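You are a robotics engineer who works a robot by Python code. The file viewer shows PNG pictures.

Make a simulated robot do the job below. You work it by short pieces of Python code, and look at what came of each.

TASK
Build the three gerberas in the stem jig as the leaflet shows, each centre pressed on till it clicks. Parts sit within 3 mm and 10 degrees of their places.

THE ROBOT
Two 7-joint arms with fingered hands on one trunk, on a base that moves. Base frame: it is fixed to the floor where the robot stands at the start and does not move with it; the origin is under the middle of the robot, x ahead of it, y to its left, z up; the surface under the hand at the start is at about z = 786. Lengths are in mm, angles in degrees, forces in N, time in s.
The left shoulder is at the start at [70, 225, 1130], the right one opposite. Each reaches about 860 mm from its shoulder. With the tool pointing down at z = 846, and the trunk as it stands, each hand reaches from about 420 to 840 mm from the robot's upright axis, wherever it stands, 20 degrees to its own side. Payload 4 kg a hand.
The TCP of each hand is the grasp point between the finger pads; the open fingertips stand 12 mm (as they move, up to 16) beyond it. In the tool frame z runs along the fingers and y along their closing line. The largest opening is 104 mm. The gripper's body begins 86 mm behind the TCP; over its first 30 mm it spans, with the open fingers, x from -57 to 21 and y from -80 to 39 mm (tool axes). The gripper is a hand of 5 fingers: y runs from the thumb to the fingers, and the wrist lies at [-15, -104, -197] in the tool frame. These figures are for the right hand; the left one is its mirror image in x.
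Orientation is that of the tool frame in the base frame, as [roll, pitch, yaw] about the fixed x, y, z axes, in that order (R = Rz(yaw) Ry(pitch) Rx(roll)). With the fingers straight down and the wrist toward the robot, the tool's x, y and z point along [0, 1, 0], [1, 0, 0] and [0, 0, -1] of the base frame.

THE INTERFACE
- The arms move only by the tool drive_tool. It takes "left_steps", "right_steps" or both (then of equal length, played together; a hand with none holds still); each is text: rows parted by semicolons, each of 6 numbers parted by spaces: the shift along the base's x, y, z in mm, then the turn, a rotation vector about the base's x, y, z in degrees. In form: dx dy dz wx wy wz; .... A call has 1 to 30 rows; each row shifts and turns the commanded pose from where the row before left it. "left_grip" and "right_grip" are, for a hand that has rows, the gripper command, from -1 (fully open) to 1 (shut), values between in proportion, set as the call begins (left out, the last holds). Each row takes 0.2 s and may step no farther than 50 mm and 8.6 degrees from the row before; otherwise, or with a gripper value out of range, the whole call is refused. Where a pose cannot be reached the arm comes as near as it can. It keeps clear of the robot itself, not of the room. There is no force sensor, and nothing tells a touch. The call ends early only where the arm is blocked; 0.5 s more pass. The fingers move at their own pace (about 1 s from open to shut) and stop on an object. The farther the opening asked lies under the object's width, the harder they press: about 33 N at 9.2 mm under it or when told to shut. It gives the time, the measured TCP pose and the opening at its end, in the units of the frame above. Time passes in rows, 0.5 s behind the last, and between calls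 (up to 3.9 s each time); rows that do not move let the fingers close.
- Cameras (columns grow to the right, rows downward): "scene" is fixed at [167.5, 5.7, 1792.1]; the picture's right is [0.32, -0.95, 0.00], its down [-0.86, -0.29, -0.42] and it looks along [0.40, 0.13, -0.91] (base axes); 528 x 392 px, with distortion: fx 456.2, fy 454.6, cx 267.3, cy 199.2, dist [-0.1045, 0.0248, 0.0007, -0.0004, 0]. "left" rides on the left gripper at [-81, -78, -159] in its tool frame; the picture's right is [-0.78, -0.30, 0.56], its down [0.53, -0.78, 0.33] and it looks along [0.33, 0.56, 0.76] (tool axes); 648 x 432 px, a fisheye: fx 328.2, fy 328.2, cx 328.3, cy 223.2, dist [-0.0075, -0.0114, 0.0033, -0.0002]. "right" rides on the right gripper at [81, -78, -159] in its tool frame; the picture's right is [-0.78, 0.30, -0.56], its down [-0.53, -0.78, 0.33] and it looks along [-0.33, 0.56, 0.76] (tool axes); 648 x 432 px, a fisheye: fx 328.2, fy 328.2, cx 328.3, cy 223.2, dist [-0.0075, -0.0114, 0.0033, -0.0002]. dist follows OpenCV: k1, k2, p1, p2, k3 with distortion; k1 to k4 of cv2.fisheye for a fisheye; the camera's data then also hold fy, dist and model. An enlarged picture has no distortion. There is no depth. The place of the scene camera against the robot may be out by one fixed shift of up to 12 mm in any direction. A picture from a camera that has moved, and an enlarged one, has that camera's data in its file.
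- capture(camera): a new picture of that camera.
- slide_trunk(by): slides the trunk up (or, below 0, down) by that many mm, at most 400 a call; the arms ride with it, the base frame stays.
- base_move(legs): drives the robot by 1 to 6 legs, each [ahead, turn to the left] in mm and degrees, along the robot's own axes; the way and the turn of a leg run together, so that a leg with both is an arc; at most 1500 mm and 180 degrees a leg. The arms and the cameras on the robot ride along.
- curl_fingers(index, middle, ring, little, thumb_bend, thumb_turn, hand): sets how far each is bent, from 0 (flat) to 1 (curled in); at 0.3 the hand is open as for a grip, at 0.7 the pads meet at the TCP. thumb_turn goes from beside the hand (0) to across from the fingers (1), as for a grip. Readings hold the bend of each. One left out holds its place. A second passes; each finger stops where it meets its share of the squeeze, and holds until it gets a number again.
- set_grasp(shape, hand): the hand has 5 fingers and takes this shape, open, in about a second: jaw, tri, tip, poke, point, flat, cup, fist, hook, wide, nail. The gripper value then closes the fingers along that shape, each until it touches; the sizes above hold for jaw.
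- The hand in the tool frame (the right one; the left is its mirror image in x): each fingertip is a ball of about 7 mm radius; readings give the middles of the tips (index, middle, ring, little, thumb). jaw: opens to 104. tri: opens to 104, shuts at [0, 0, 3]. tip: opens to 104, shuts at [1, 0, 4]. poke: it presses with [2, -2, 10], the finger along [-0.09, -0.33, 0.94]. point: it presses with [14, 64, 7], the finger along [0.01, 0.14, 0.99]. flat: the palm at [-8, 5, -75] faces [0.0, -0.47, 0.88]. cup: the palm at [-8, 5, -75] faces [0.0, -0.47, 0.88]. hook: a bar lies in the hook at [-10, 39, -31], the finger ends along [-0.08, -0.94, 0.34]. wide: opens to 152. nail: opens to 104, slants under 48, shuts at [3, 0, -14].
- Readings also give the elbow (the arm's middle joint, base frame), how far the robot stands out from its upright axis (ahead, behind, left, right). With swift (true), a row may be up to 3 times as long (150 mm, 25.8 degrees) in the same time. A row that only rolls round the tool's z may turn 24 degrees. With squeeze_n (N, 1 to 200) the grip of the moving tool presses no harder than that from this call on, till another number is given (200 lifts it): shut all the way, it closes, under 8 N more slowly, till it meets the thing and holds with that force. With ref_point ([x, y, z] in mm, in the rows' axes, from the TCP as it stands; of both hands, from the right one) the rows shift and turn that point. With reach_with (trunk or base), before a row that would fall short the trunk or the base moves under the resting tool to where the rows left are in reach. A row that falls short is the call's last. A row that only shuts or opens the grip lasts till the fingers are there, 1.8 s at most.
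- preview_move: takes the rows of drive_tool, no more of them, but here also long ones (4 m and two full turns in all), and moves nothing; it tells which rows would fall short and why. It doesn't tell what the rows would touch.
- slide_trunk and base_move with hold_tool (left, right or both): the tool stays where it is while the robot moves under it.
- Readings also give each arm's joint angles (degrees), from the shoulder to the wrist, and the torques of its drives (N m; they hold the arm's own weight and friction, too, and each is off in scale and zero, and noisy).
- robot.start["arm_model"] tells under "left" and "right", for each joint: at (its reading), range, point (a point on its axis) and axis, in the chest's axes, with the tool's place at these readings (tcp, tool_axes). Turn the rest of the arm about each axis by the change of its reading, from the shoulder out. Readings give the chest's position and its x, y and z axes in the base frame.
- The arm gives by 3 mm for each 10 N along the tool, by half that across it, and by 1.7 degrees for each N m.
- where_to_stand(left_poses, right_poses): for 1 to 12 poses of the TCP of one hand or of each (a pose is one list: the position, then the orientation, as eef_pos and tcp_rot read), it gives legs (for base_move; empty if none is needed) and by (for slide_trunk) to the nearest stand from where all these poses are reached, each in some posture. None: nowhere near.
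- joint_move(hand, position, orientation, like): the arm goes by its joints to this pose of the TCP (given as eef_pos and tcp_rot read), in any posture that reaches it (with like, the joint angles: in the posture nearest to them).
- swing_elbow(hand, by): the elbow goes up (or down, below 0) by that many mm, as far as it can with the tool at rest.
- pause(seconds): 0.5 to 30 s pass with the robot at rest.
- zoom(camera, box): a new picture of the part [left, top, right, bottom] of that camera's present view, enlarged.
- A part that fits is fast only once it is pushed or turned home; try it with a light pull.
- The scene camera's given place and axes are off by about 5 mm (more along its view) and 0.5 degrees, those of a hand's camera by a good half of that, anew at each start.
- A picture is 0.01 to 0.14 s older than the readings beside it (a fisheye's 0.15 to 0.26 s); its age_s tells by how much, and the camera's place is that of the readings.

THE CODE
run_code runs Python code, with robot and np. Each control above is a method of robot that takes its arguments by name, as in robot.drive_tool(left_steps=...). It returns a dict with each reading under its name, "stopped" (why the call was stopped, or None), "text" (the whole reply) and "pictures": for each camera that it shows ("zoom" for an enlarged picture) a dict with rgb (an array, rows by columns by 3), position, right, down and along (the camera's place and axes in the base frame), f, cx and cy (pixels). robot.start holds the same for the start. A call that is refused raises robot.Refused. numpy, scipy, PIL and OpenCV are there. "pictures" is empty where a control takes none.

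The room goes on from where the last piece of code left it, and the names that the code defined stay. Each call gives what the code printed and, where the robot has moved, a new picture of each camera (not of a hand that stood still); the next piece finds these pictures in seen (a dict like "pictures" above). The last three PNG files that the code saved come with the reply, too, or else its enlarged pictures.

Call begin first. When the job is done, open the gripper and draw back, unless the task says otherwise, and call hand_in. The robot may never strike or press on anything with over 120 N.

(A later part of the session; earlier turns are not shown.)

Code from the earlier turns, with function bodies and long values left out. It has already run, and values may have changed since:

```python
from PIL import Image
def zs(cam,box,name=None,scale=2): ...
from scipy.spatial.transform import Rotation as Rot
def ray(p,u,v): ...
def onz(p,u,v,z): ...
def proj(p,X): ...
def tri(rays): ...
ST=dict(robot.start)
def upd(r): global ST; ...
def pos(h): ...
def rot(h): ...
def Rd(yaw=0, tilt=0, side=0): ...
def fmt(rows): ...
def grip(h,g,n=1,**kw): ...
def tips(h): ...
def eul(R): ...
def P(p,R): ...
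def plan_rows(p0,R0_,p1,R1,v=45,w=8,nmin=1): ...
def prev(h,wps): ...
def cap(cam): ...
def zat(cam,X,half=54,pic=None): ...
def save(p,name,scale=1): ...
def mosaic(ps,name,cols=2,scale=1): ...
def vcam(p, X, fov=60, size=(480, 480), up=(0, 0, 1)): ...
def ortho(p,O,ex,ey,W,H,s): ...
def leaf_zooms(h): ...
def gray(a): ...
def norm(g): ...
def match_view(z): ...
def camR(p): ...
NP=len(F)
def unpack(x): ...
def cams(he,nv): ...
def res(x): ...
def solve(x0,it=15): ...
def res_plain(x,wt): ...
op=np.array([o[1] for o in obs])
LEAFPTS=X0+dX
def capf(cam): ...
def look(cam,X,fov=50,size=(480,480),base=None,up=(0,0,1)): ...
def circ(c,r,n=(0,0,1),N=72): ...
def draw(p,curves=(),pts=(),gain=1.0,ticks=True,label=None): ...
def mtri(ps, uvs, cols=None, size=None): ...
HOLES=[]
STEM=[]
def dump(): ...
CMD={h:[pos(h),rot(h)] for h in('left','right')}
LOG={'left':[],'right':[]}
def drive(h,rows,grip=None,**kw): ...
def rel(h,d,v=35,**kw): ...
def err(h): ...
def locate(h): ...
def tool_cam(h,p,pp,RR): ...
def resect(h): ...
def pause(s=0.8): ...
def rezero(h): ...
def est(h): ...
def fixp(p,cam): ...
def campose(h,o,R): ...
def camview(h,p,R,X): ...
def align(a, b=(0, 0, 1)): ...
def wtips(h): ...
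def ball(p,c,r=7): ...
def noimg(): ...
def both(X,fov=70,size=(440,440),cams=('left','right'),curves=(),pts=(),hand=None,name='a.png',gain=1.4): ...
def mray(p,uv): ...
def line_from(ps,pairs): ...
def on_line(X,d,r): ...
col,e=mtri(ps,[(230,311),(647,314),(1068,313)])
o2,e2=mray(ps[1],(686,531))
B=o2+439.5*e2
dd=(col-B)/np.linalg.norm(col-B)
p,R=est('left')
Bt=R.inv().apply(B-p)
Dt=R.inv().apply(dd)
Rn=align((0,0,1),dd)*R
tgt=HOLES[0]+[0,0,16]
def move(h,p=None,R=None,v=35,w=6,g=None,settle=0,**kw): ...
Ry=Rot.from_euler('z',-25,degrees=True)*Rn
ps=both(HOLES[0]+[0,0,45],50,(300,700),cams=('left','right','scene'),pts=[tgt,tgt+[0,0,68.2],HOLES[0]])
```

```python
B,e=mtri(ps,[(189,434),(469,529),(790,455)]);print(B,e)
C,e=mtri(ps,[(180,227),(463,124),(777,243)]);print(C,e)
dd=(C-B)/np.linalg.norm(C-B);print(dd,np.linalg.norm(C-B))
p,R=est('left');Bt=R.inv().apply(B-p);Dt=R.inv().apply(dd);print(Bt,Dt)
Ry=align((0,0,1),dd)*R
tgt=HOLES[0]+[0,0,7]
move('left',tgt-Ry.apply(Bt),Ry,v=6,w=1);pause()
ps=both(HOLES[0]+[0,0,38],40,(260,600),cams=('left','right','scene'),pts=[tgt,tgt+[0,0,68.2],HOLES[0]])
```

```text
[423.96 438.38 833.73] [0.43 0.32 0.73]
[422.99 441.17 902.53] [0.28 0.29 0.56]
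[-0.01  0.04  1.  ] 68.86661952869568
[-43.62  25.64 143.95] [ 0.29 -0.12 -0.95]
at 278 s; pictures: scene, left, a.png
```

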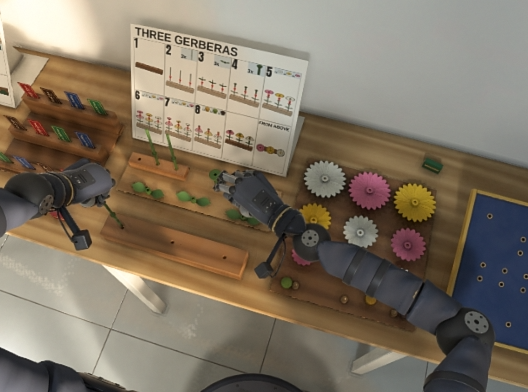

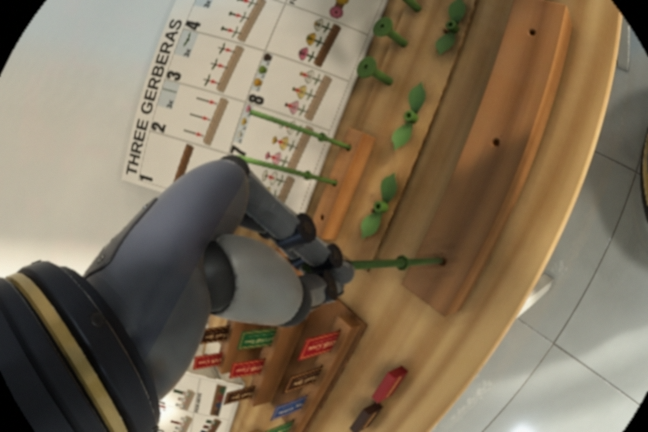

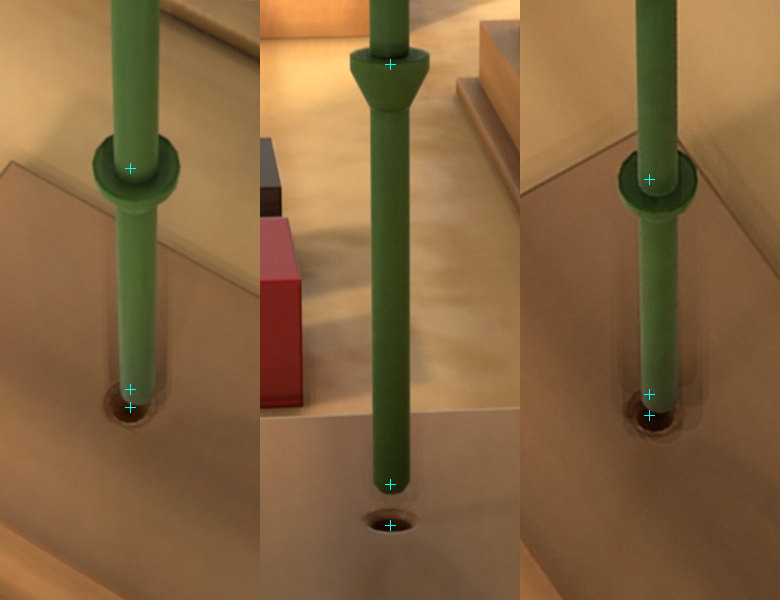

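```python
print(ps[0]['right'],ps[1]['right'])
rel('left',(0,1.5,-2),v=3)
rel('left',(0,0,-16),v=2.5);pause()
ps=both(HOLES[0]+[0,0,38],40,(260,600),cams=('left','right','scene'),pts=[HOLES[0]+[0,0,57.8],HOLES[0]]);print(err('left'))
```

```text
[ 0.57 -0.82  0.  ] [ 1.   -0.07  0.  ]
[-0.88 -0.1   0.58  0.05 -0.12 -0.24]
at 281 s; pictures: scene, left, a.png
```

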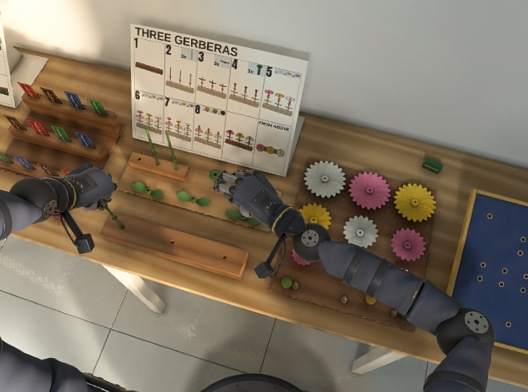

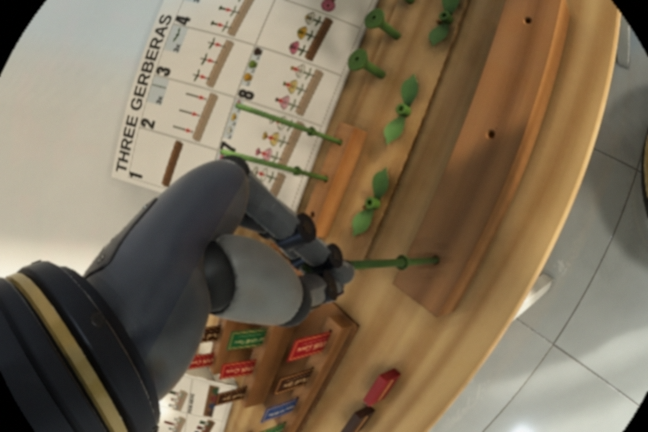

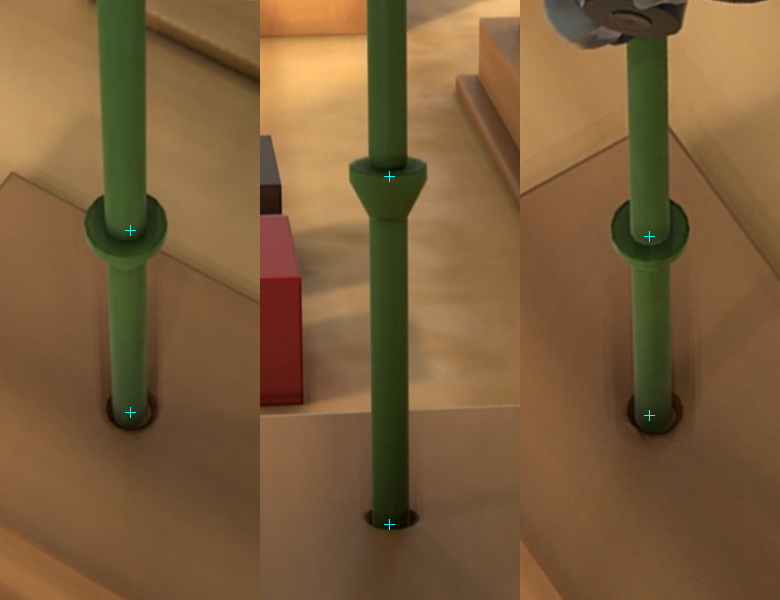

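```python
rel('left',(0,0,-16),v=2.5);pause()
p1=look('right',HOLES[0]+[0,0,38],40,(260,520));p2=look('right',pos('left')+[0,0,10],60,(420,520));p3=look('left',pos('left')+[0,0,5],60,(420,520))
Image.fromarray(np.hstack([draw(p1,pts=[HOLES[0]+[0,0,43],HOLES[0]],gain=1.4),draw(p2,gain=1.4),draw(p3,gain=1.4)])).save('a.png');print(err('left'),tips('left'))
```

```text
[ 0.82 -0.1   0.68  0.05 -0.12 -0.24] [[ -8.4  -0.9   3.1]
 [  8.4   4.    3.4]
 [ 24.3  -6.3 -58.8]
 [ 37.   -7.5 -64.9]
 [  1.8  -3.1   2.8]]
at 283 s; pictures: scene, left, a.png
```

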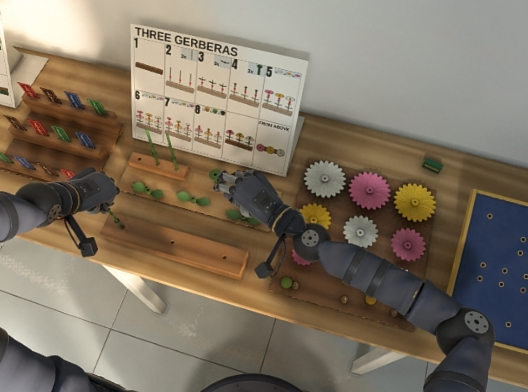

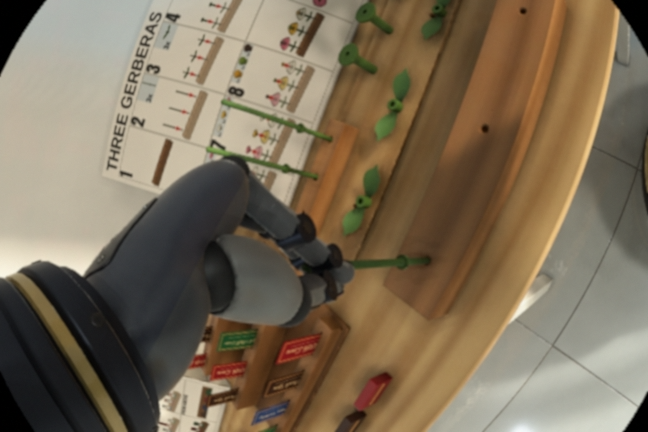

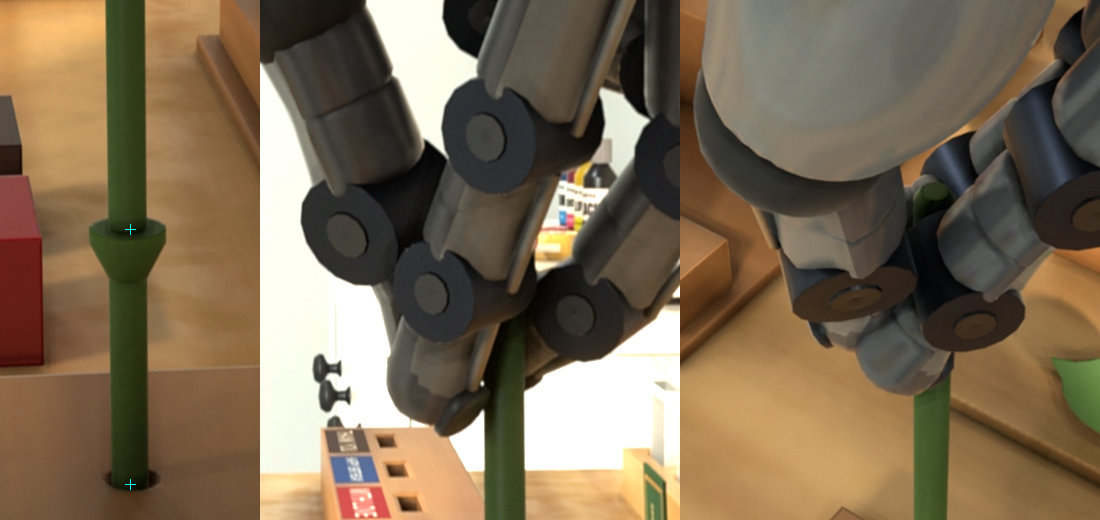

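```python
print(ST['left_bend'])
upd(robot.curl_fingers(hand='left',middle=0.58,thumb_bend=0.58));pause()
p1=look('right',HOLES[0]+[0,0,38],40,(260,520));p2=look('right',pos('left')+[0,0,10],60,(420,520));p3=look('left',pos('left')+[0,0,5],60,(420,520))
Image.fromarray(np.hstack([draw(p1,pts=[HOLES[0]+[0,0,43],HOLES[0]],gain=1.4),draw(p2,gain=1.4),draw(p3,gain=1.4)])).save('a.png');print(err('left'),tips('left'))
```

```text
[0.71, 0.71, 0.98, 0.98, 0.7, 1.0]
[ 0.82 -0.1   0.68  0.05 -0.12 -0.24] [[ -8.4  -0.9   3.1]
 [  9.7  15.8   4.3]
 [ 24.3  -6.3 -58.8]
 [ 37.   -7.5 -64.9]
 [  2.3 -26.2   4.8]]
at 285 s; pictures: scene, left, a.png
```

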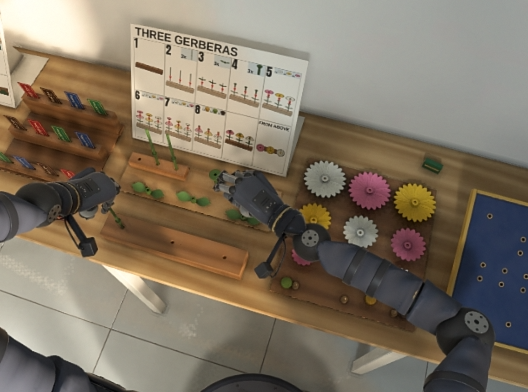

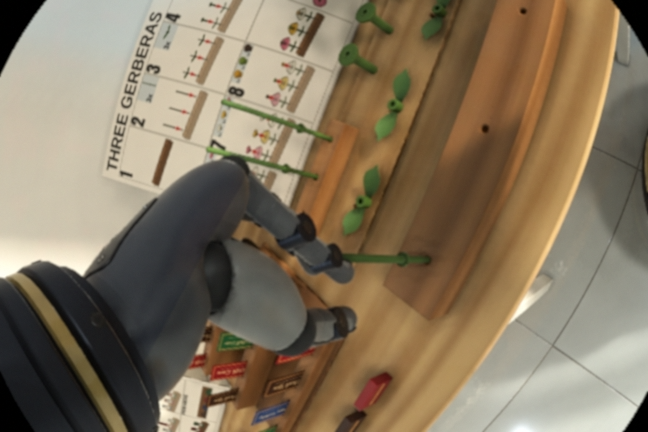

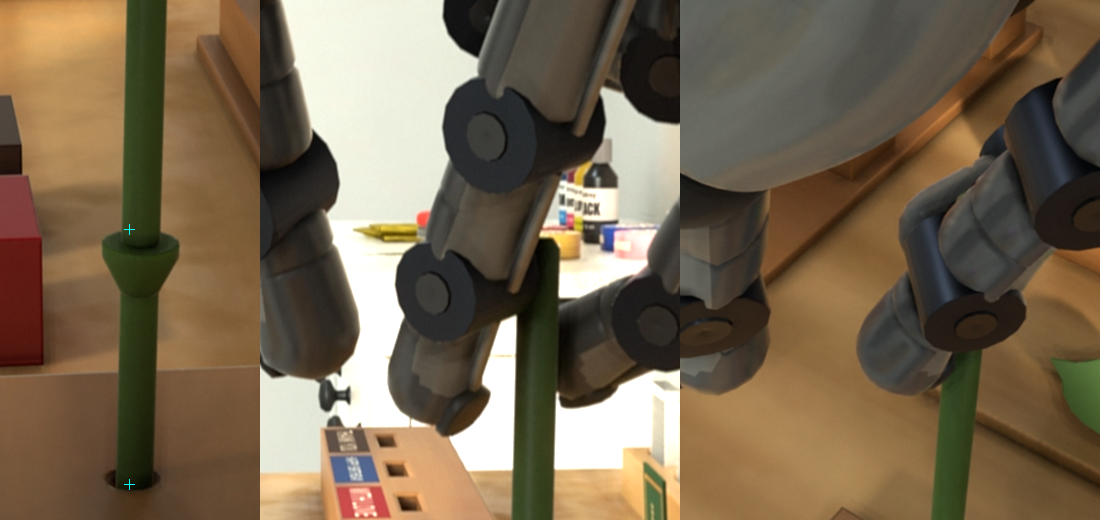

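```python
rel('left',(-1,1,24),v=4);rel('left',(0,0,50),v=15);pause()
ps=both(HOLES[0]+[0,0,75],50,(220,700),cams=('left','right','scene'),pts=[HOLES[0]+[0,0,140],HOLES[0]])
```

```text
at 289 s; pictures: scene, left, a.png
```

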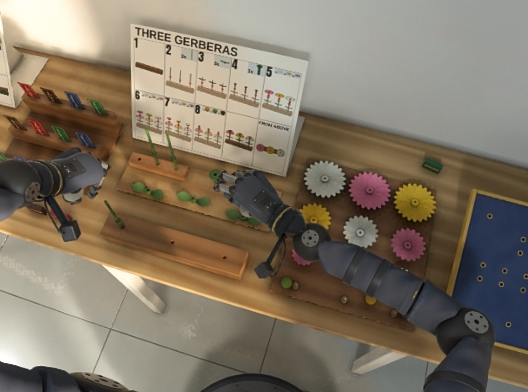

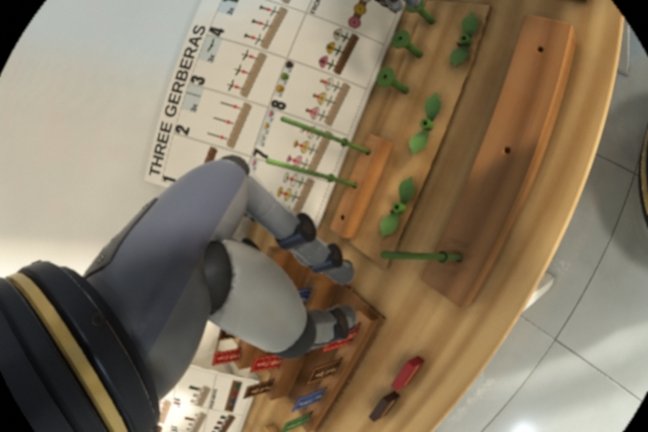

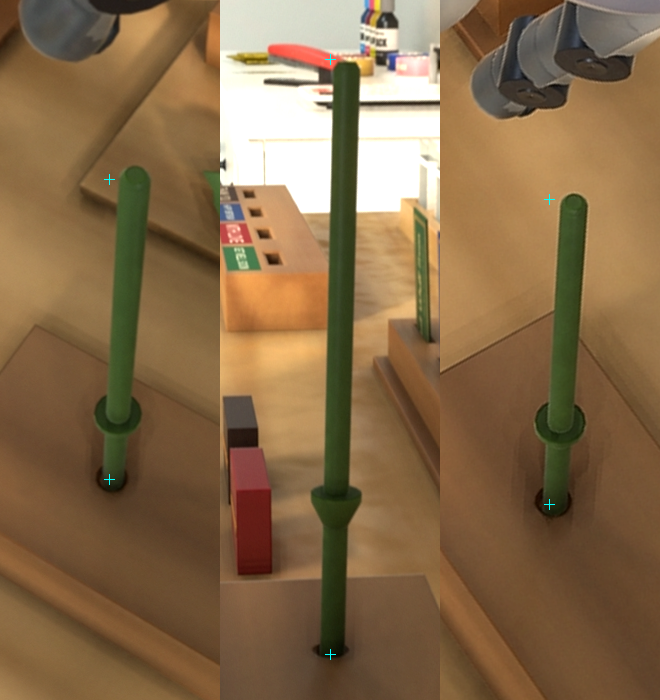

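```python
T,e=mtri(ps,[(135,176),(347,64),(574,202)]);C,e2=mtri(ps,[(118,413),(336,494),(560,421)]);print(T,e,C,e2)
c0=LEAFPTS.mean(0);cnt=np.bincount(op,minlength=NP);Q=LEAFPTS[cnt>8];c0=Q.mean(0);nl=np.linalg.svd(Q-c0)[2][-1];nl*=-np.sign(nl[0])
lx=np.cross([0,0,1],nl);lx/=np.linalg.norm(lx);ly=np.cross(lx,nl);ly*=-np.sign(ly[2]);print(c0,nl,lx,ly)
def leafview(cam,a,b,w=84,h=120,s=0.15):
    X=c0+lx*a+ly*b;z=look(cam,X,max(w,h)*1.25,(900,900))
    return ortho(z,X-lx*w/2-ly*h/2,lx,ly,int(w/s),int(h/s),s)
mosaic([np.clip(leafview('left',a,b,170,110,0.2)*1.3,0,255).astype(np.uint8) for a,b in[(-30,-30),(120,70)]],'a.png',1)
```

```text
[424.73 442.25 957.54] [0.19 0.33 0.49] [422.57 443.99 859.23] [0.22 0.35 0.52]
[757.97 357.64 924.96] [-0.87 -0.03  0.5 ] [ 0.04 -1.    0.  ] [-0.5  -0.02 -0.87]
at 289 s; pictures: a.png
```

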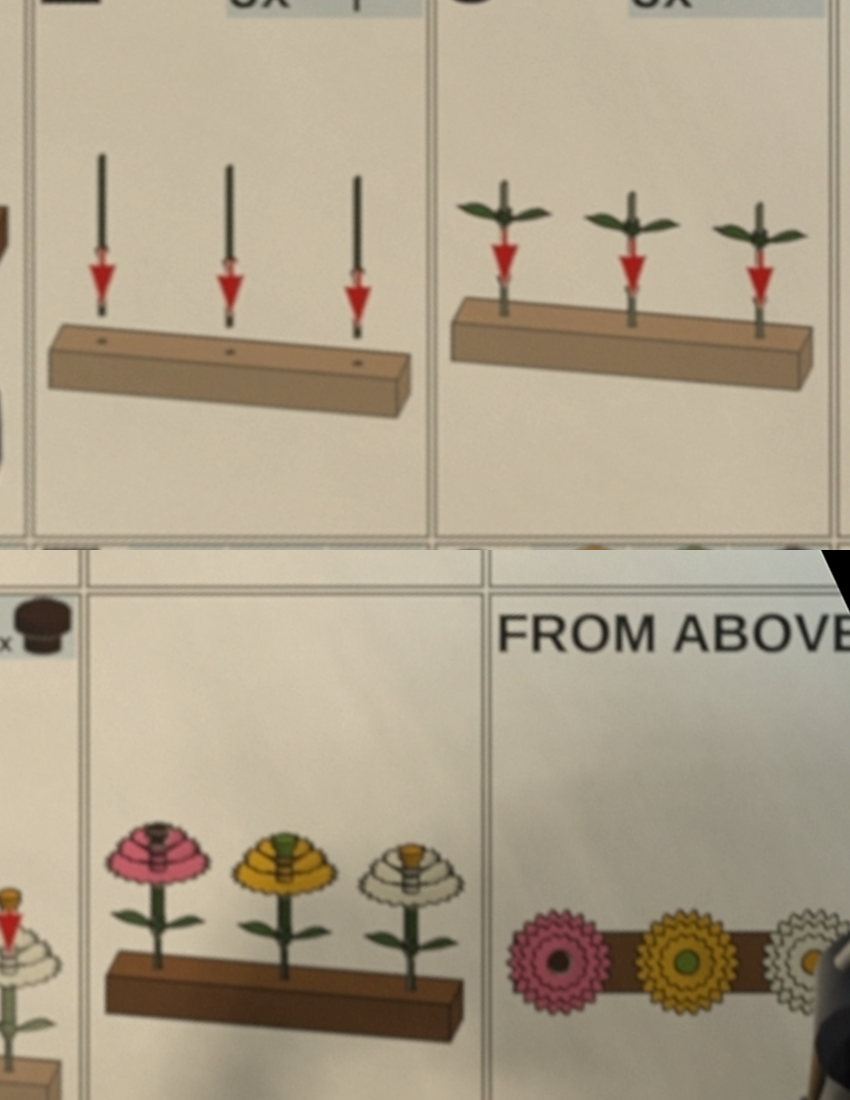

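```python
rel('left',(70,40,70));
def jmove(h,p,R,like=None):
    a=dict(hand=h,position=[float(x) for x in p],orientation=eul(R))
    if like is not None: a['like']=[float(x) for x in like]
    r=upd(robot.joint_move(**a));CMD[h]=[np.array(p,float),R];LOG[h]=[];pause();print('jmove err',err(h),ST[h+'_joint angles'],ST[h+'_elbow']);return r
print(ST['left_joint angles'],pos('left'),ST['left_elbow'])
upd(robot.set_grasp(shape='tip',hand='left'))
for g in [0.5,0.7,0.8,0.87,0.93,0.6,0.93,0.6,0.97]:
    grip('left',g,squeeze_n=5);a=(ST['left_opening'],tips('left')[[0,4]].tolist());pause(1.0);print(g,a,ST['left_opening'],tips('left')[[0,4]].tolist())
upd(robot.set_grasp(shape='tri',hand='left'))
for g in [0.5,0.7,0.8,0.87,0.93,0.6,0.93,0.6,0.97]:
    grip('left',g,squeeze_n=5);pause(1.0);print(g,ST['left_opening'],tips('left')[[0,1,4]].tolist())
noimg()
```

```text
[-0.7, 136.6, -13.0, 99.6, -41.8, 39.7, 145.2] [ 484.   488.4 1087.3] [91.9, 456.6, 1366.8]
0.5 (28.6, [[-1.1, 19.2, 3.6], [0.4, -21.1, 3.1]]) 28.8 [[-0.9, 20.5, 3.7], [0.4, -21.1, 3.1]]
0.7 (15.8, [[-0.8, 13.7, 3.5], [0.0, -14.3, 1.7]]) 14.4 [[-1.4, 14.9, 3.9], [-0.2, -15.6, 2.9]]
0.8 (12.7, [[-0.8, 8.9, 2.4], [-0.9, -9.8, 3.0]]) 11.1 [[-0.3, 11.4, 3.8], [0.2, -13.1, 2.5]]
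0.87 (11.5, [[-1.7, 7.1, 1.7], [-0.5, -7.7, 1.1]]) 9.9 [[-1.7, 7.1, 1.7], [0.5, -5.8, 0.8]]
0.93 (5.1, [[-0.6, 7.9, 3.4], [-0.4, -6.7, 1.4]]) 1.3 [[-0.7, 9.4, 4.6], [-0.4, -10.1, 2.7]]
0.6 (20.3, [[0.9, 17.0, 4.5], [0.3, -17.6, 2.7]]) 20.2 [[0.9, 17.0, 4.5], [0.3, -17.6, 2.7]]
0.93 (2.1, [[-0.9, 9.0, 4.2], [-0.6, -10.1, 2.9]]) 2.1 [[-0.9, 9.0, 4.2], [-0.6, -10.1, 2.9]]
0.6 (17.6, [[0.0, 16.7, 4.2], [-0.3, -18.1, 3.2]]) 17.6 [[0.0, 16.7, 4.2], [-0.3, -18.1, 3.2]]
0.97 (0.0, [[-2.0, 4.8, 4.4], [-0.3, -5.7, 3.0]]) 0.0 [[-2.0, 4.8, 4.4], [-0.3, -5.7, 3.0]]
0.5 26.2 [[-9.2, 19.6, 3.3], [10.1, 19.8, 3.8], [0.2, -20.8, 3.1]]
0.7 15.3 [[-8.7, 14.8, 4.1], [9.2, 15.6, 3.5], [0.0, -15.3, 3.3]]
0.8 9.8 [[-9.1, 11.4, 3.8], [8.8, 11.8, 4.4], [0.2, -13.0, 2.5]]
0.87 7.2 [[-9.6, 11.2, 4.1], [8.5, 11.2, 4.1], [-0.2, -11.8, 3.5]]
0.93 4.1 [[-8.7, 9.2, 3.9], [9.7, 9.4, 3.9], [-0.2, -10.2, 3.4]]
0.6 20.2 [[-8.8, 17.0, 4.5], [9.1, 16.9, 4.2], [-0.4, -18.2, 2.5]]
0.93 3.4 [[-8.8, 8.3, 4.3], [8.5, 9.1, 4.9], [-0.4, -9.1, 2.9]]
0.6 19.9 [[-9.0, 16.6, 4.1], [8.7, 17.9, 3.5], [-0.3, -18.4, 3.2]]
0.97 0.0 [[-8.9, 4.6, 4.2], [8.5, 5.1, 4.1], [-0.4, -3.0, 3.0]]
at 330 s; pictures: scene, left, a.png
```

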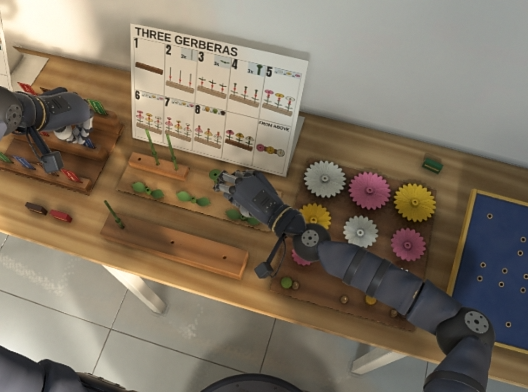

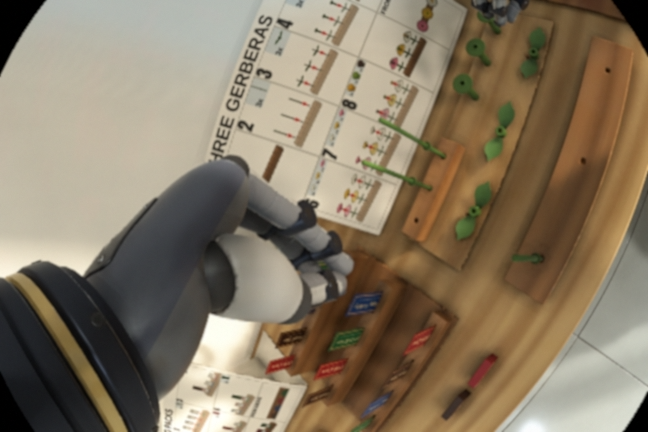

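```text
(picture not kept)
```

```python
def trunk(by):
    z0=ST['chest position'][2]
    upd(robot.slide_trunk(by=float(by)));upd(robot.pause(seconds=1.0))
    for h in CMD: CMD[h]=[CMD[h][0]+[0,0,by],CMD[h][1]];LOG[h]=[];print(h,err(h))
trunk(110)
upd(robot.set_grasp(shape='tip',hand='left'));grip('left',0.5)
upd(robot.swing_elbow(hand='left',by=-250));pause()
print(ST['left_joint angles'],ST['left_elbow'],err('left'),ST['chest position'])
print(ST['right_joint angles'],ST['right_elbow'])
noimg()
```

```text
left [ 0.02 -2.3  -1.32  0.05 -0.12 -0.24]
right [-2.21 -0.08 -0.26  0.08  0.19 -0.3 ]
[-50.2, 97.2, 76.5, 99.1, -90.6, 82.4, 165.6] [120.6, 548.5, 1267.5] [ 1.72 -2.2  -0.82  0.05 -0.12 -0.24] [-0.6, -1.5, 1233.6]
[71.6, 12.9, -91.3, 89.0, -32.9, -9.7, 105.9] [378.8, -280.7, 1130.9]
at 340 s; pictures: scene, right, left, a.png
```

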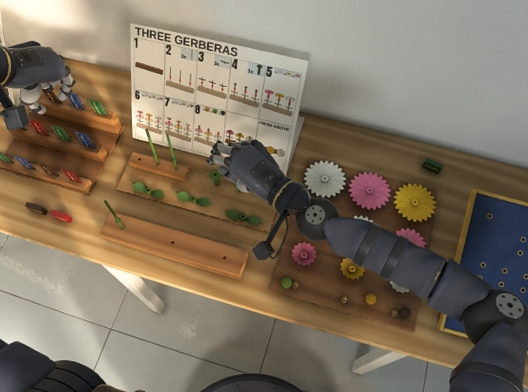

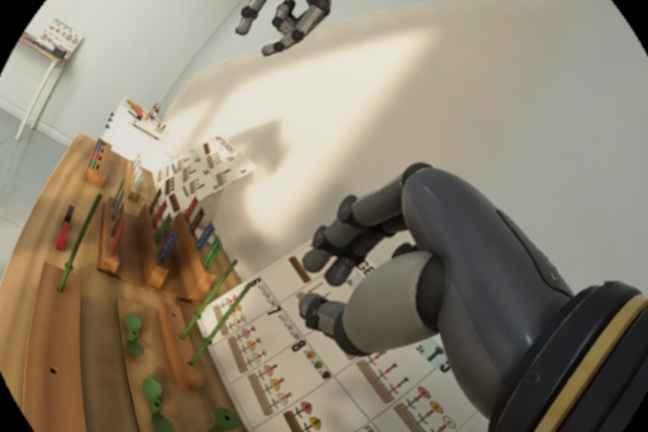

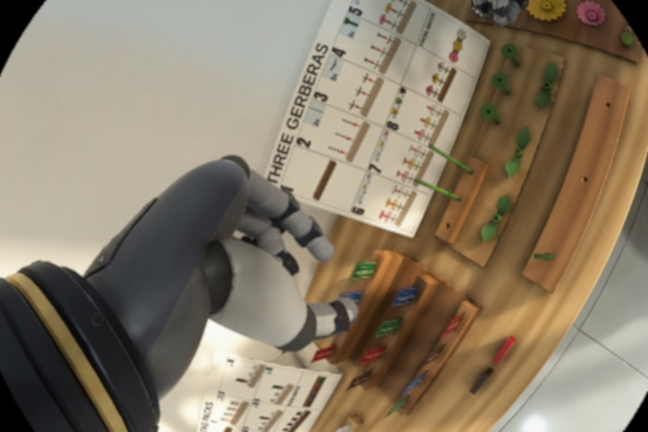

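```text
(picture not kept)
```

```python
jmove('left',(520,440,1150),Rd(0),like=[36.0, 64.6, 4.5, 118.4, 68.6, -104.6, 24.4])
print(ST['robot x, y, heading'],ST['chest position'])
move('right',*campose('right',(400,100,980),Rd(68,50)));pause()
j=1;top,col,ft=STEM[j];ax=(top-ft)/np.linalg.norm(top-ft)
Rg_=align(ax)*Rd(0);G=top-ax*13
for dz in(100,60,36):
    move('left',G+ax*dz,Rg_);pause();print(err('left'),err('right'))
ps=both(top+ax*10,70,hand='left',pts=[top]);print(ST['left_opening'],tips('left')[[0,4]],ST['left_joint angles'])
```

```text
jmove err [-0.6  0.6  0.2  0.  -0.2  0.3] [49.8, 71.1, -18.9, 103.3, 70.6, -89.0, 18.8] [167.9, 533.4, 1173.2]
[1.6, 1.5, 0.0] [-0.5, -1.5, 1234.1]
[ 0.14  0.74 -1.43  0.03  0.05  0.03] [-2.31 -1.78 -0.96  0.21  0.24 -0.2 ]
[-0.17  1.02  0.14  0.03  0.06  0.03] [-2.41 -1.78 -0.96  0.11  0.28 -0.2 ]
[ 0.9   0.2  -1.68  0.03  0.06  0.03] [-2.41 -1.88 -0.86  0.11  0.28 -0.2 ]
25.7 [[  0.   19.8   4. ]
 [  0.  -20.3   4.2]] [42.7, 55.3, -28.8, 84.9, 54.0, -71.1, 11.8]
at 353 s; pictures: scene, right, left, a.png
```

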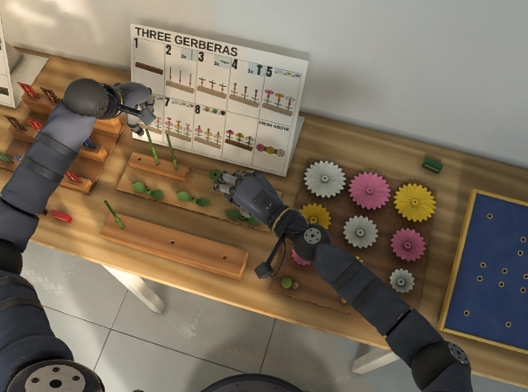

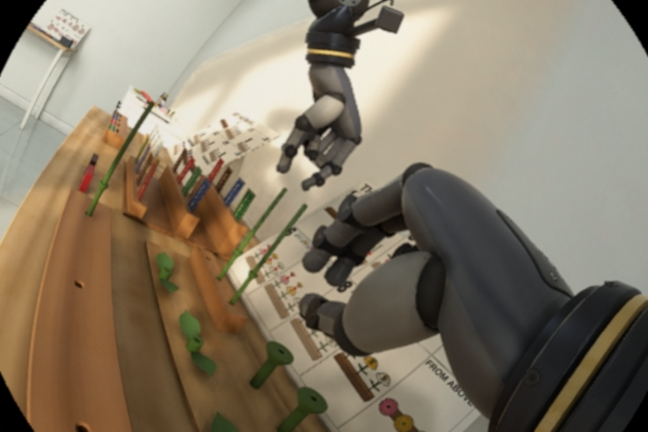

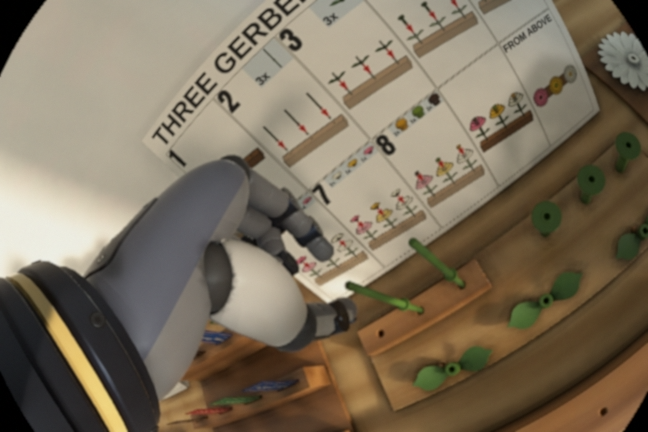

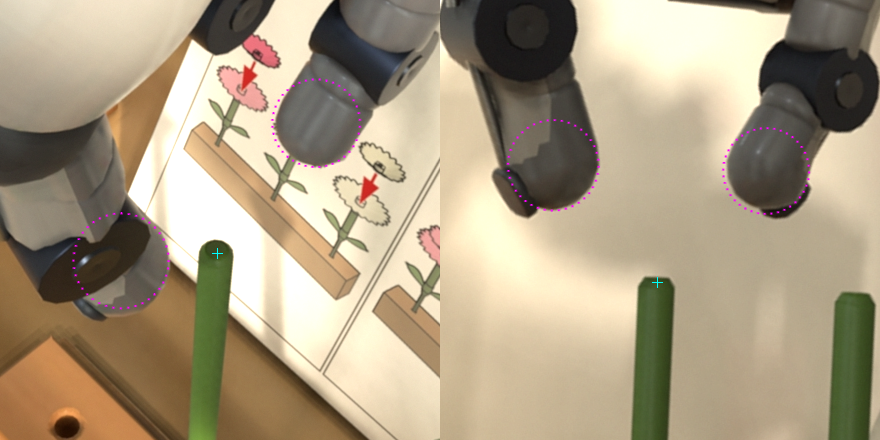

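```python
CMD['right']=[CMD['right'][0]+[-2.2,-1.5,-0.7],Rot.from_rotvec([0.12,0.25,-0.22],degrees=True)*CMD['right'][1]];LOG['right']=[]
move('left',G-Rg_.apply([-0.4,0,0]),Rg_,v=10);pause()
grip('left',0.94,squeeze_n=5);pause(1.5);print(ST['left_opening'],tips('left')[[0,4]])
rel('left',ax*8,v=4);pause()
ps=both(G+[0,0,-25],50,(250,640),hand='left',pts=[top+ax*8,col+ax*8]);print(ST['left_opening'],tips('left')[[0,4]],err('left'))
```

```text
7.0 [[-1.5  8.4  2.3]
 [ 0.2 -8.9  2.1]]
7.0 [[-1.5  8.4  2.3]
 [ 0.2 -8.9  2.1]] [ 0.1  -0.92  0.08  0.03  0.06  0.13]
at 360 s; pictures: scene, left, a.png
```

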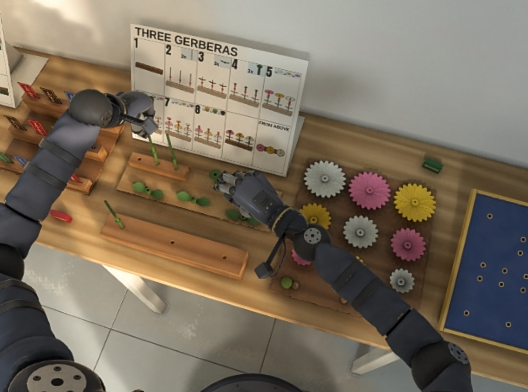

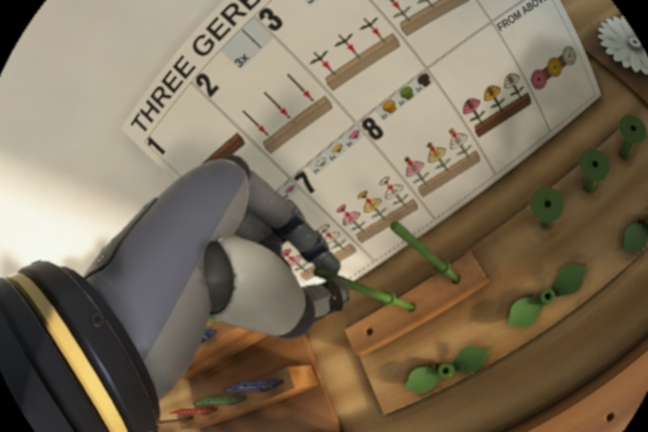

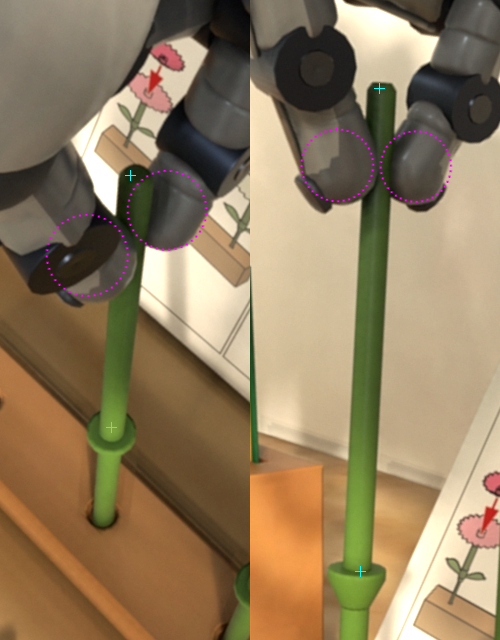

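```python
rel('left',ax*42,v=6);pause(0.5)
move('left',CMD['left'][0]+[-55,0,0],Rd(0),v=15)
move('right',*campose('right',(400,10,970),Rd(72,50)))
Bt=np.array([-0.4,0,167-13.])
tgt=HOLES[1]+[0,0,16]
move('left',tgt-Rd(0).apply(Bt),Rd(0),v=15);pause()
ps=both(HOLES[1]+[0,0,45],50,(300,640),cams=('left','right'),pts=[tgt,tgt+[0,0,68.8],HOLES[1]]);print(tips('left')[[0,4]],ST['left_joint angles'])
```

```text
[[-1.5  8.4  2.3]
 [-0.1 -8.   2.4]] [11.7, 82.8, -21.1, 135.6, 49.0, -65.0, 54.9]
at 368 s; pictures: scene, right, left, a.png
```

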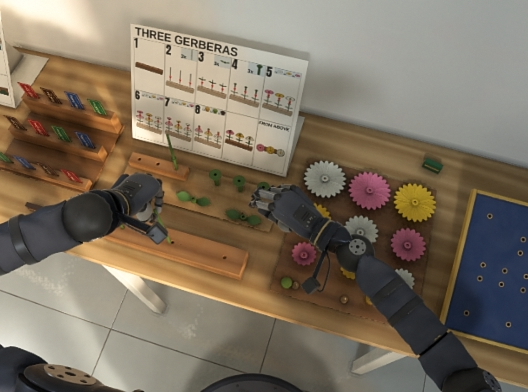

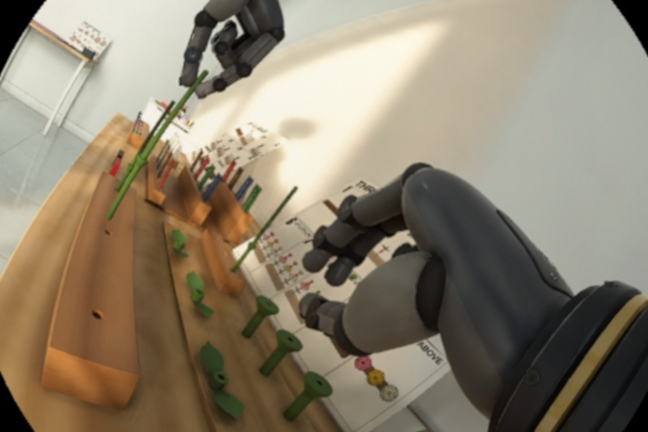

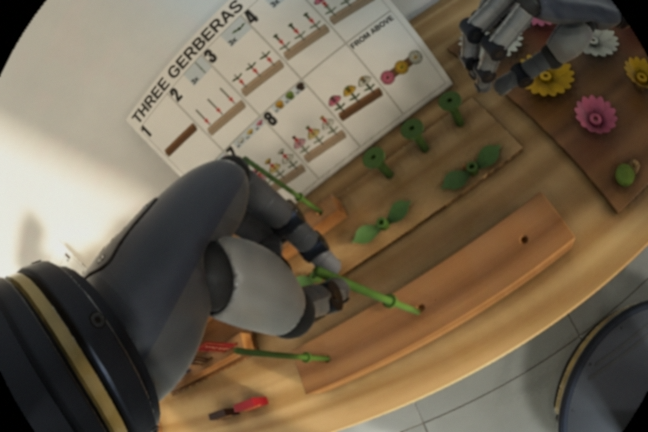

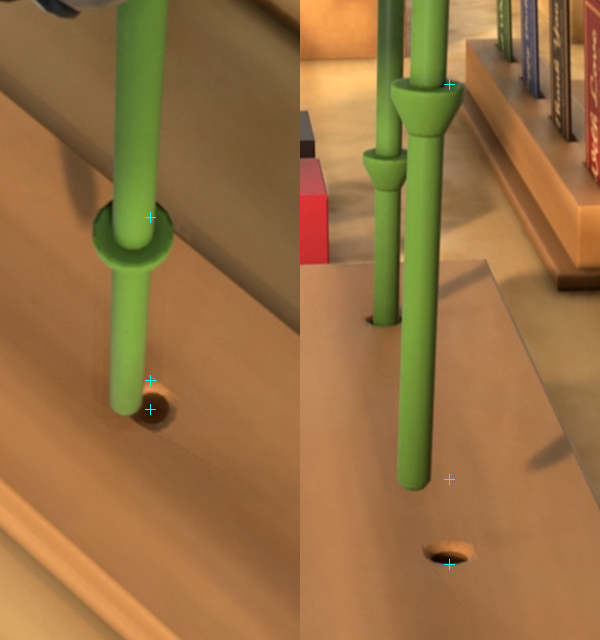

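```python
def stem_fix(ps,uvB,uvC,uvH,dz=5):
    B,e=mtri(ps,uvB);C,e2=mtri(ps,uvC);H,e3=mtri(ps,uvH);dd=(C-B)/np.linalg.norm(C-B);print(B,e,C,e2,H,e3,dd,np.linalg.norm(C-B))
    p,R=CMD['left'];Bt=R.inv().apply(B-p);Rn=align((0,0,1),dd)*R
    move('left',H+[0,0,dz]-Rn.apply(Bt),Rn,v=5,w=1);pause()
    return H
H=stem_fix(ps,[(126,402),(414,483)],[(133,233),(428,90)],[(153,406),(449,552)])
ps=both(H+[0,0,36],40,(260,600),pts=[H+[0,0,5],H+[0,0,73.8],H])
```

```text
[419.96 320.23 833.37] [0.1 0.1] [422.6  320.25 901.83] [0.09 0.09] [425.99 319.34 820.54] [0.18 0.18] [0.04 0.   1.  ] 68.51038495768542
at 370 s; pictures: scene, left, a.png
```

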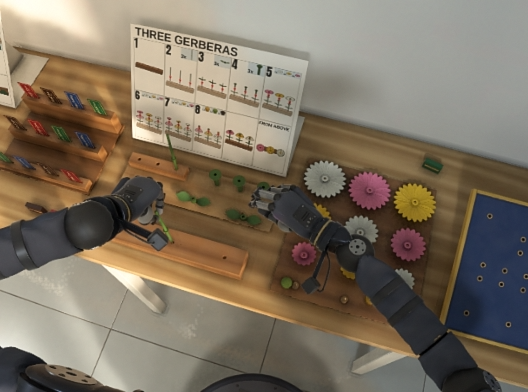

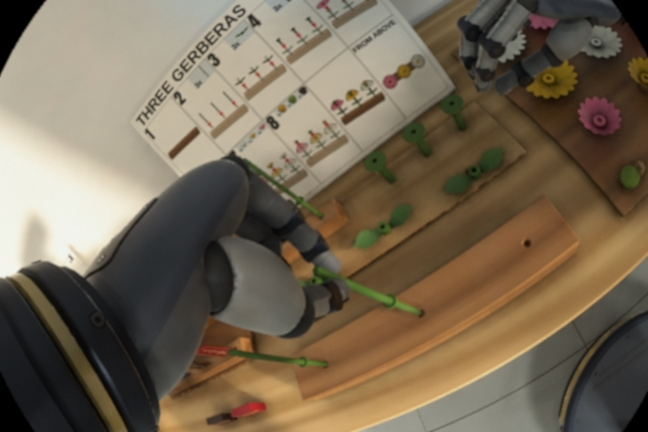

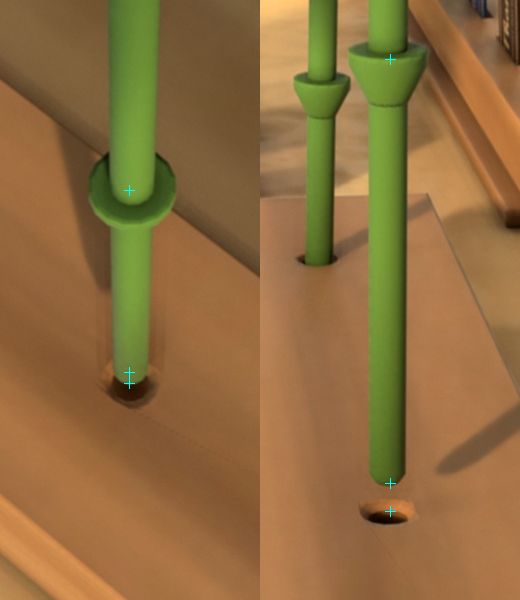

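```python
rel('left',(0,0,-34.5),v=3);pause()
ps=both(H+[0,0,70],50,(220,640),pts=[H+[0,0,39],H+[0,0,137.5],H])
```

```text
at 374 s; pictures: scene, left, a.png
```

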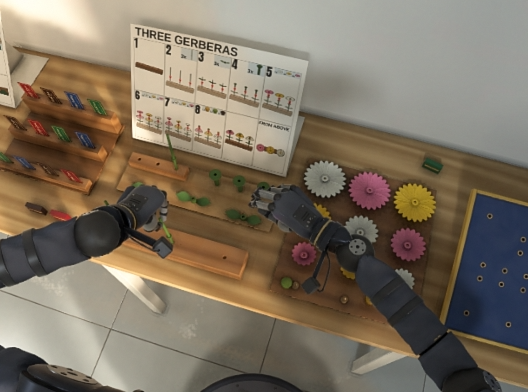

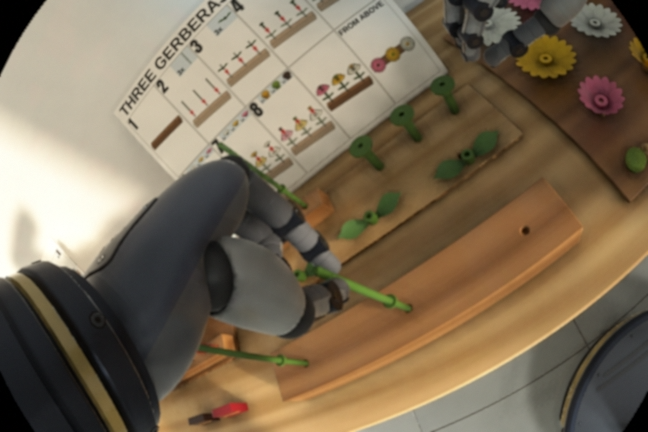

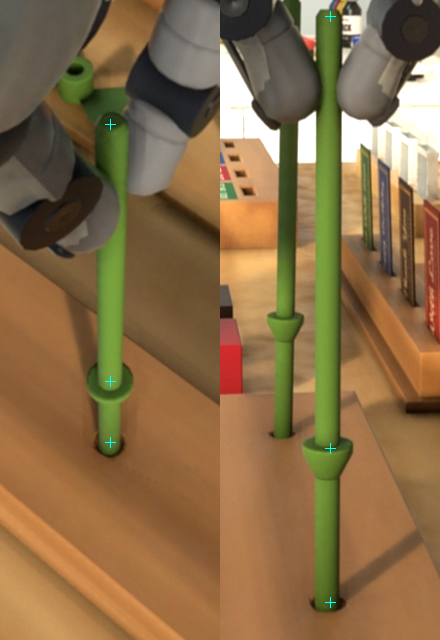

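```python
rel('left',(0,0,-2.5),v=1.5);grip('left',0.55);pause();rel('left',(0,0,22),v=6);rel('left',(0,0,40));pause()
ps=both(H+[0,0,70],50,(220,640),pts=[H+[0,0,39],H+[0,0,137.5],H],name='b.png')
rezero('left')
j=2;top,col,ft=STEM[j];ax=(top-ft)/np.linalg.norm(top-ft)
Rg_=align(ax)*Rd(0);G=top-ax*13
move('left',G+ax*60,Rg_,g=0.5);pause()
move('left',G-Rg_.apply([-0.4,0,0]),Rg_,v=10);pause()
grip('left',0.94,squeeze_n=5);pause(1.5);print(ST['left_opening'],tips('left')[[0,4]])
rel('left',ax*8,v=4);pause()
ps=both(G+[0,0,-25],50,(250,640),hand='left',pts=[top+ax*8,col+ax*8])
```

```text
rezero left 12 [-0.33  0.28 -0.25  0.08  0.05  0.05] [0.85 0.5  0.78 0.08 0.08 0.09]
3.5 [[ -1.2   6.9   3.6]
 [  0.6 -10.4   3.3]]
at 389 s; pictures: scene, left, b.png, a.png
```

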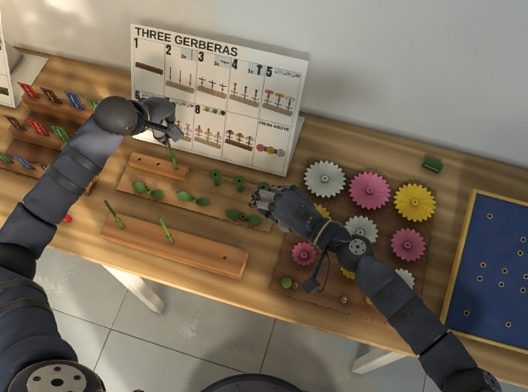

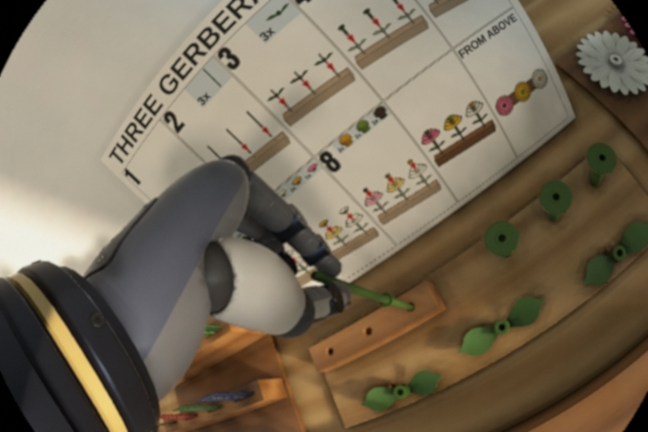

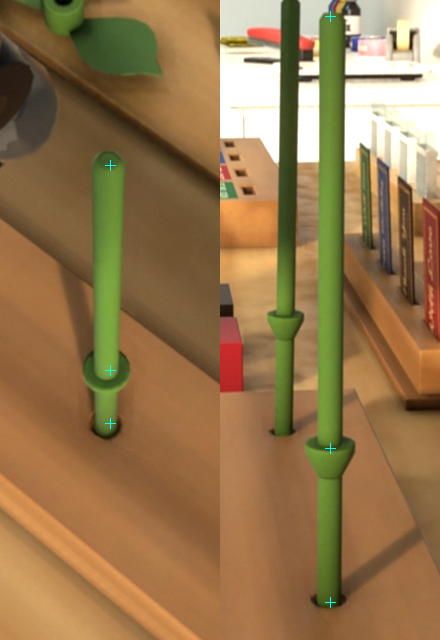

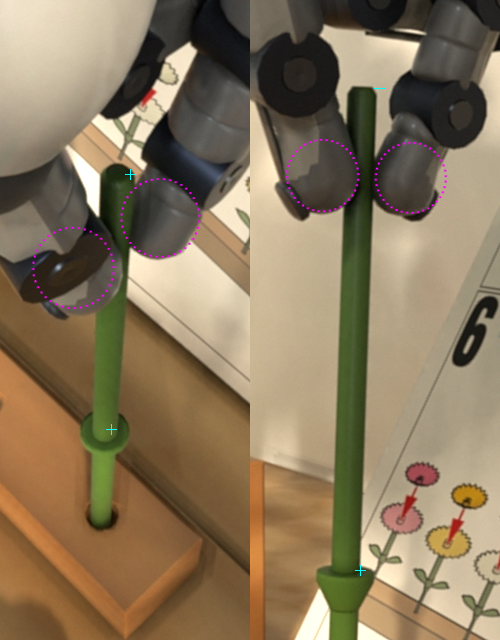

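```python
rel('left',ax*42,v=6);pause(0.5)
move('right',*campose('right',(400,-110,970),Rd(72,50)))
move('left',CMD['left'][0]+[-55,-40,20],Rd(0),v=15)
tgt=HOLES[2]+[0,0,16]
p_=tgt-Rd(0).apply(Bt)
move('left',[520,200,p_[2]+20],Rd(0),v=18)
move('left',p_,Rd(0),v=15);pause()
ps=both(HOLES[2]+[0,0,45],50,(300,640),cams=('left','right'),pts=[tgt,tgt+[0,0,68.8],HOLES[2]]);print(tips('left')[[0,4]],ST['left_joint angles'])
```

```text
[[ -1.1   7.8   4. ]
 [  0.8 -11.2   3.8]] [31.7, 48.5, -37.9, 138.9, 32.6, -98.6, 57.4]
at 399 s; pictures: scene, right, left, a.png
```

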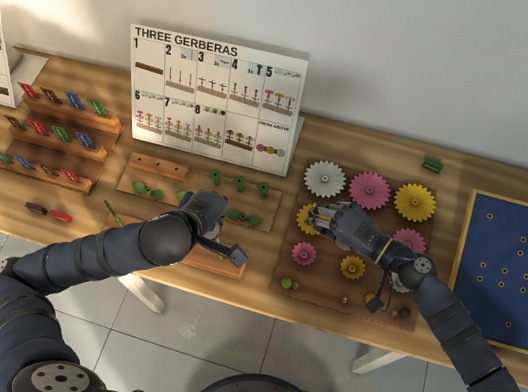

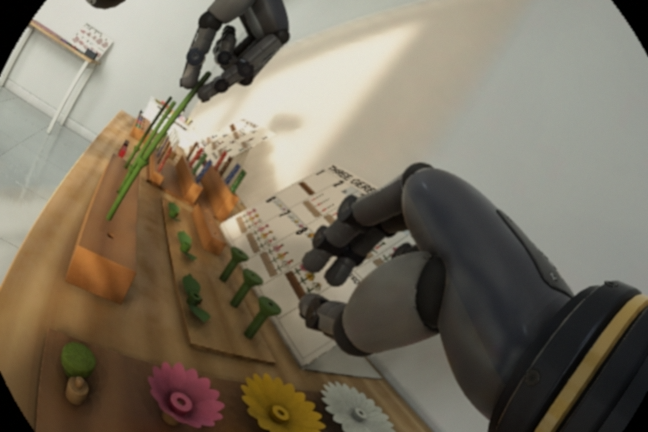

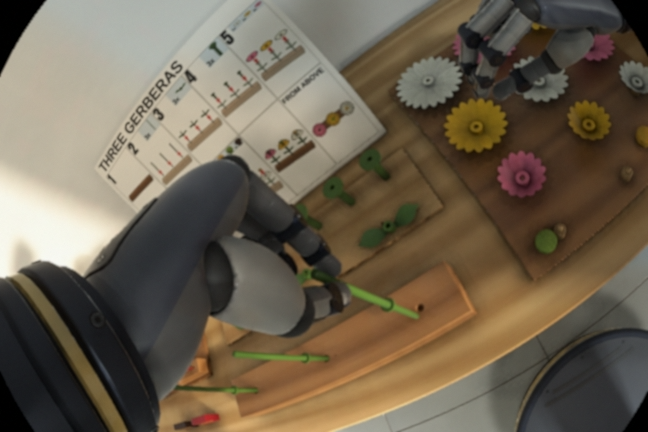

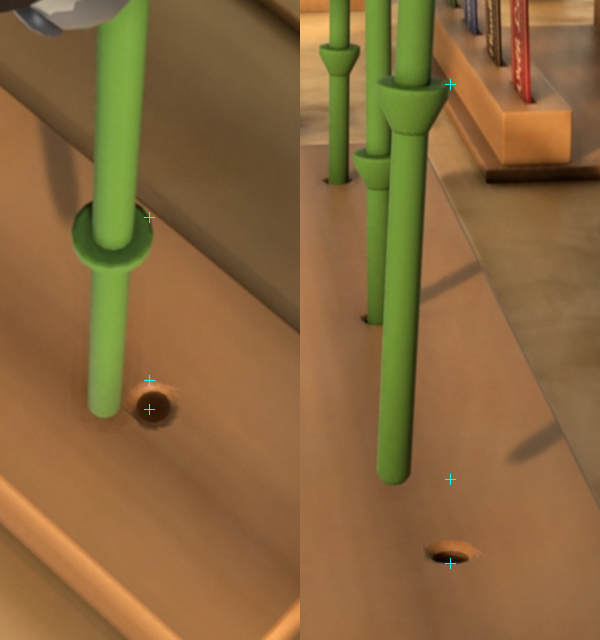

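```python
H2=H
H=stem_fix(ps,[(105,405),(393,477)],[(113,233),(413,87)],[(152,404),(451,551)])
ps=both(H+[0,0,36],40,(260,600),pts=[H+[0,0,5],H+[0,0,73.8],H])
```

```text
[421.51 197.4  834.2 ] [0.25 0.25] [425.29 197.27 902.43] [0.16 0.16] [431.15 194.82 820.89] [0.09 0.09] [ 0.06 -0.    1.  ] 68.33129814345857
at 401 s; pictures: scene, left, a.png
```

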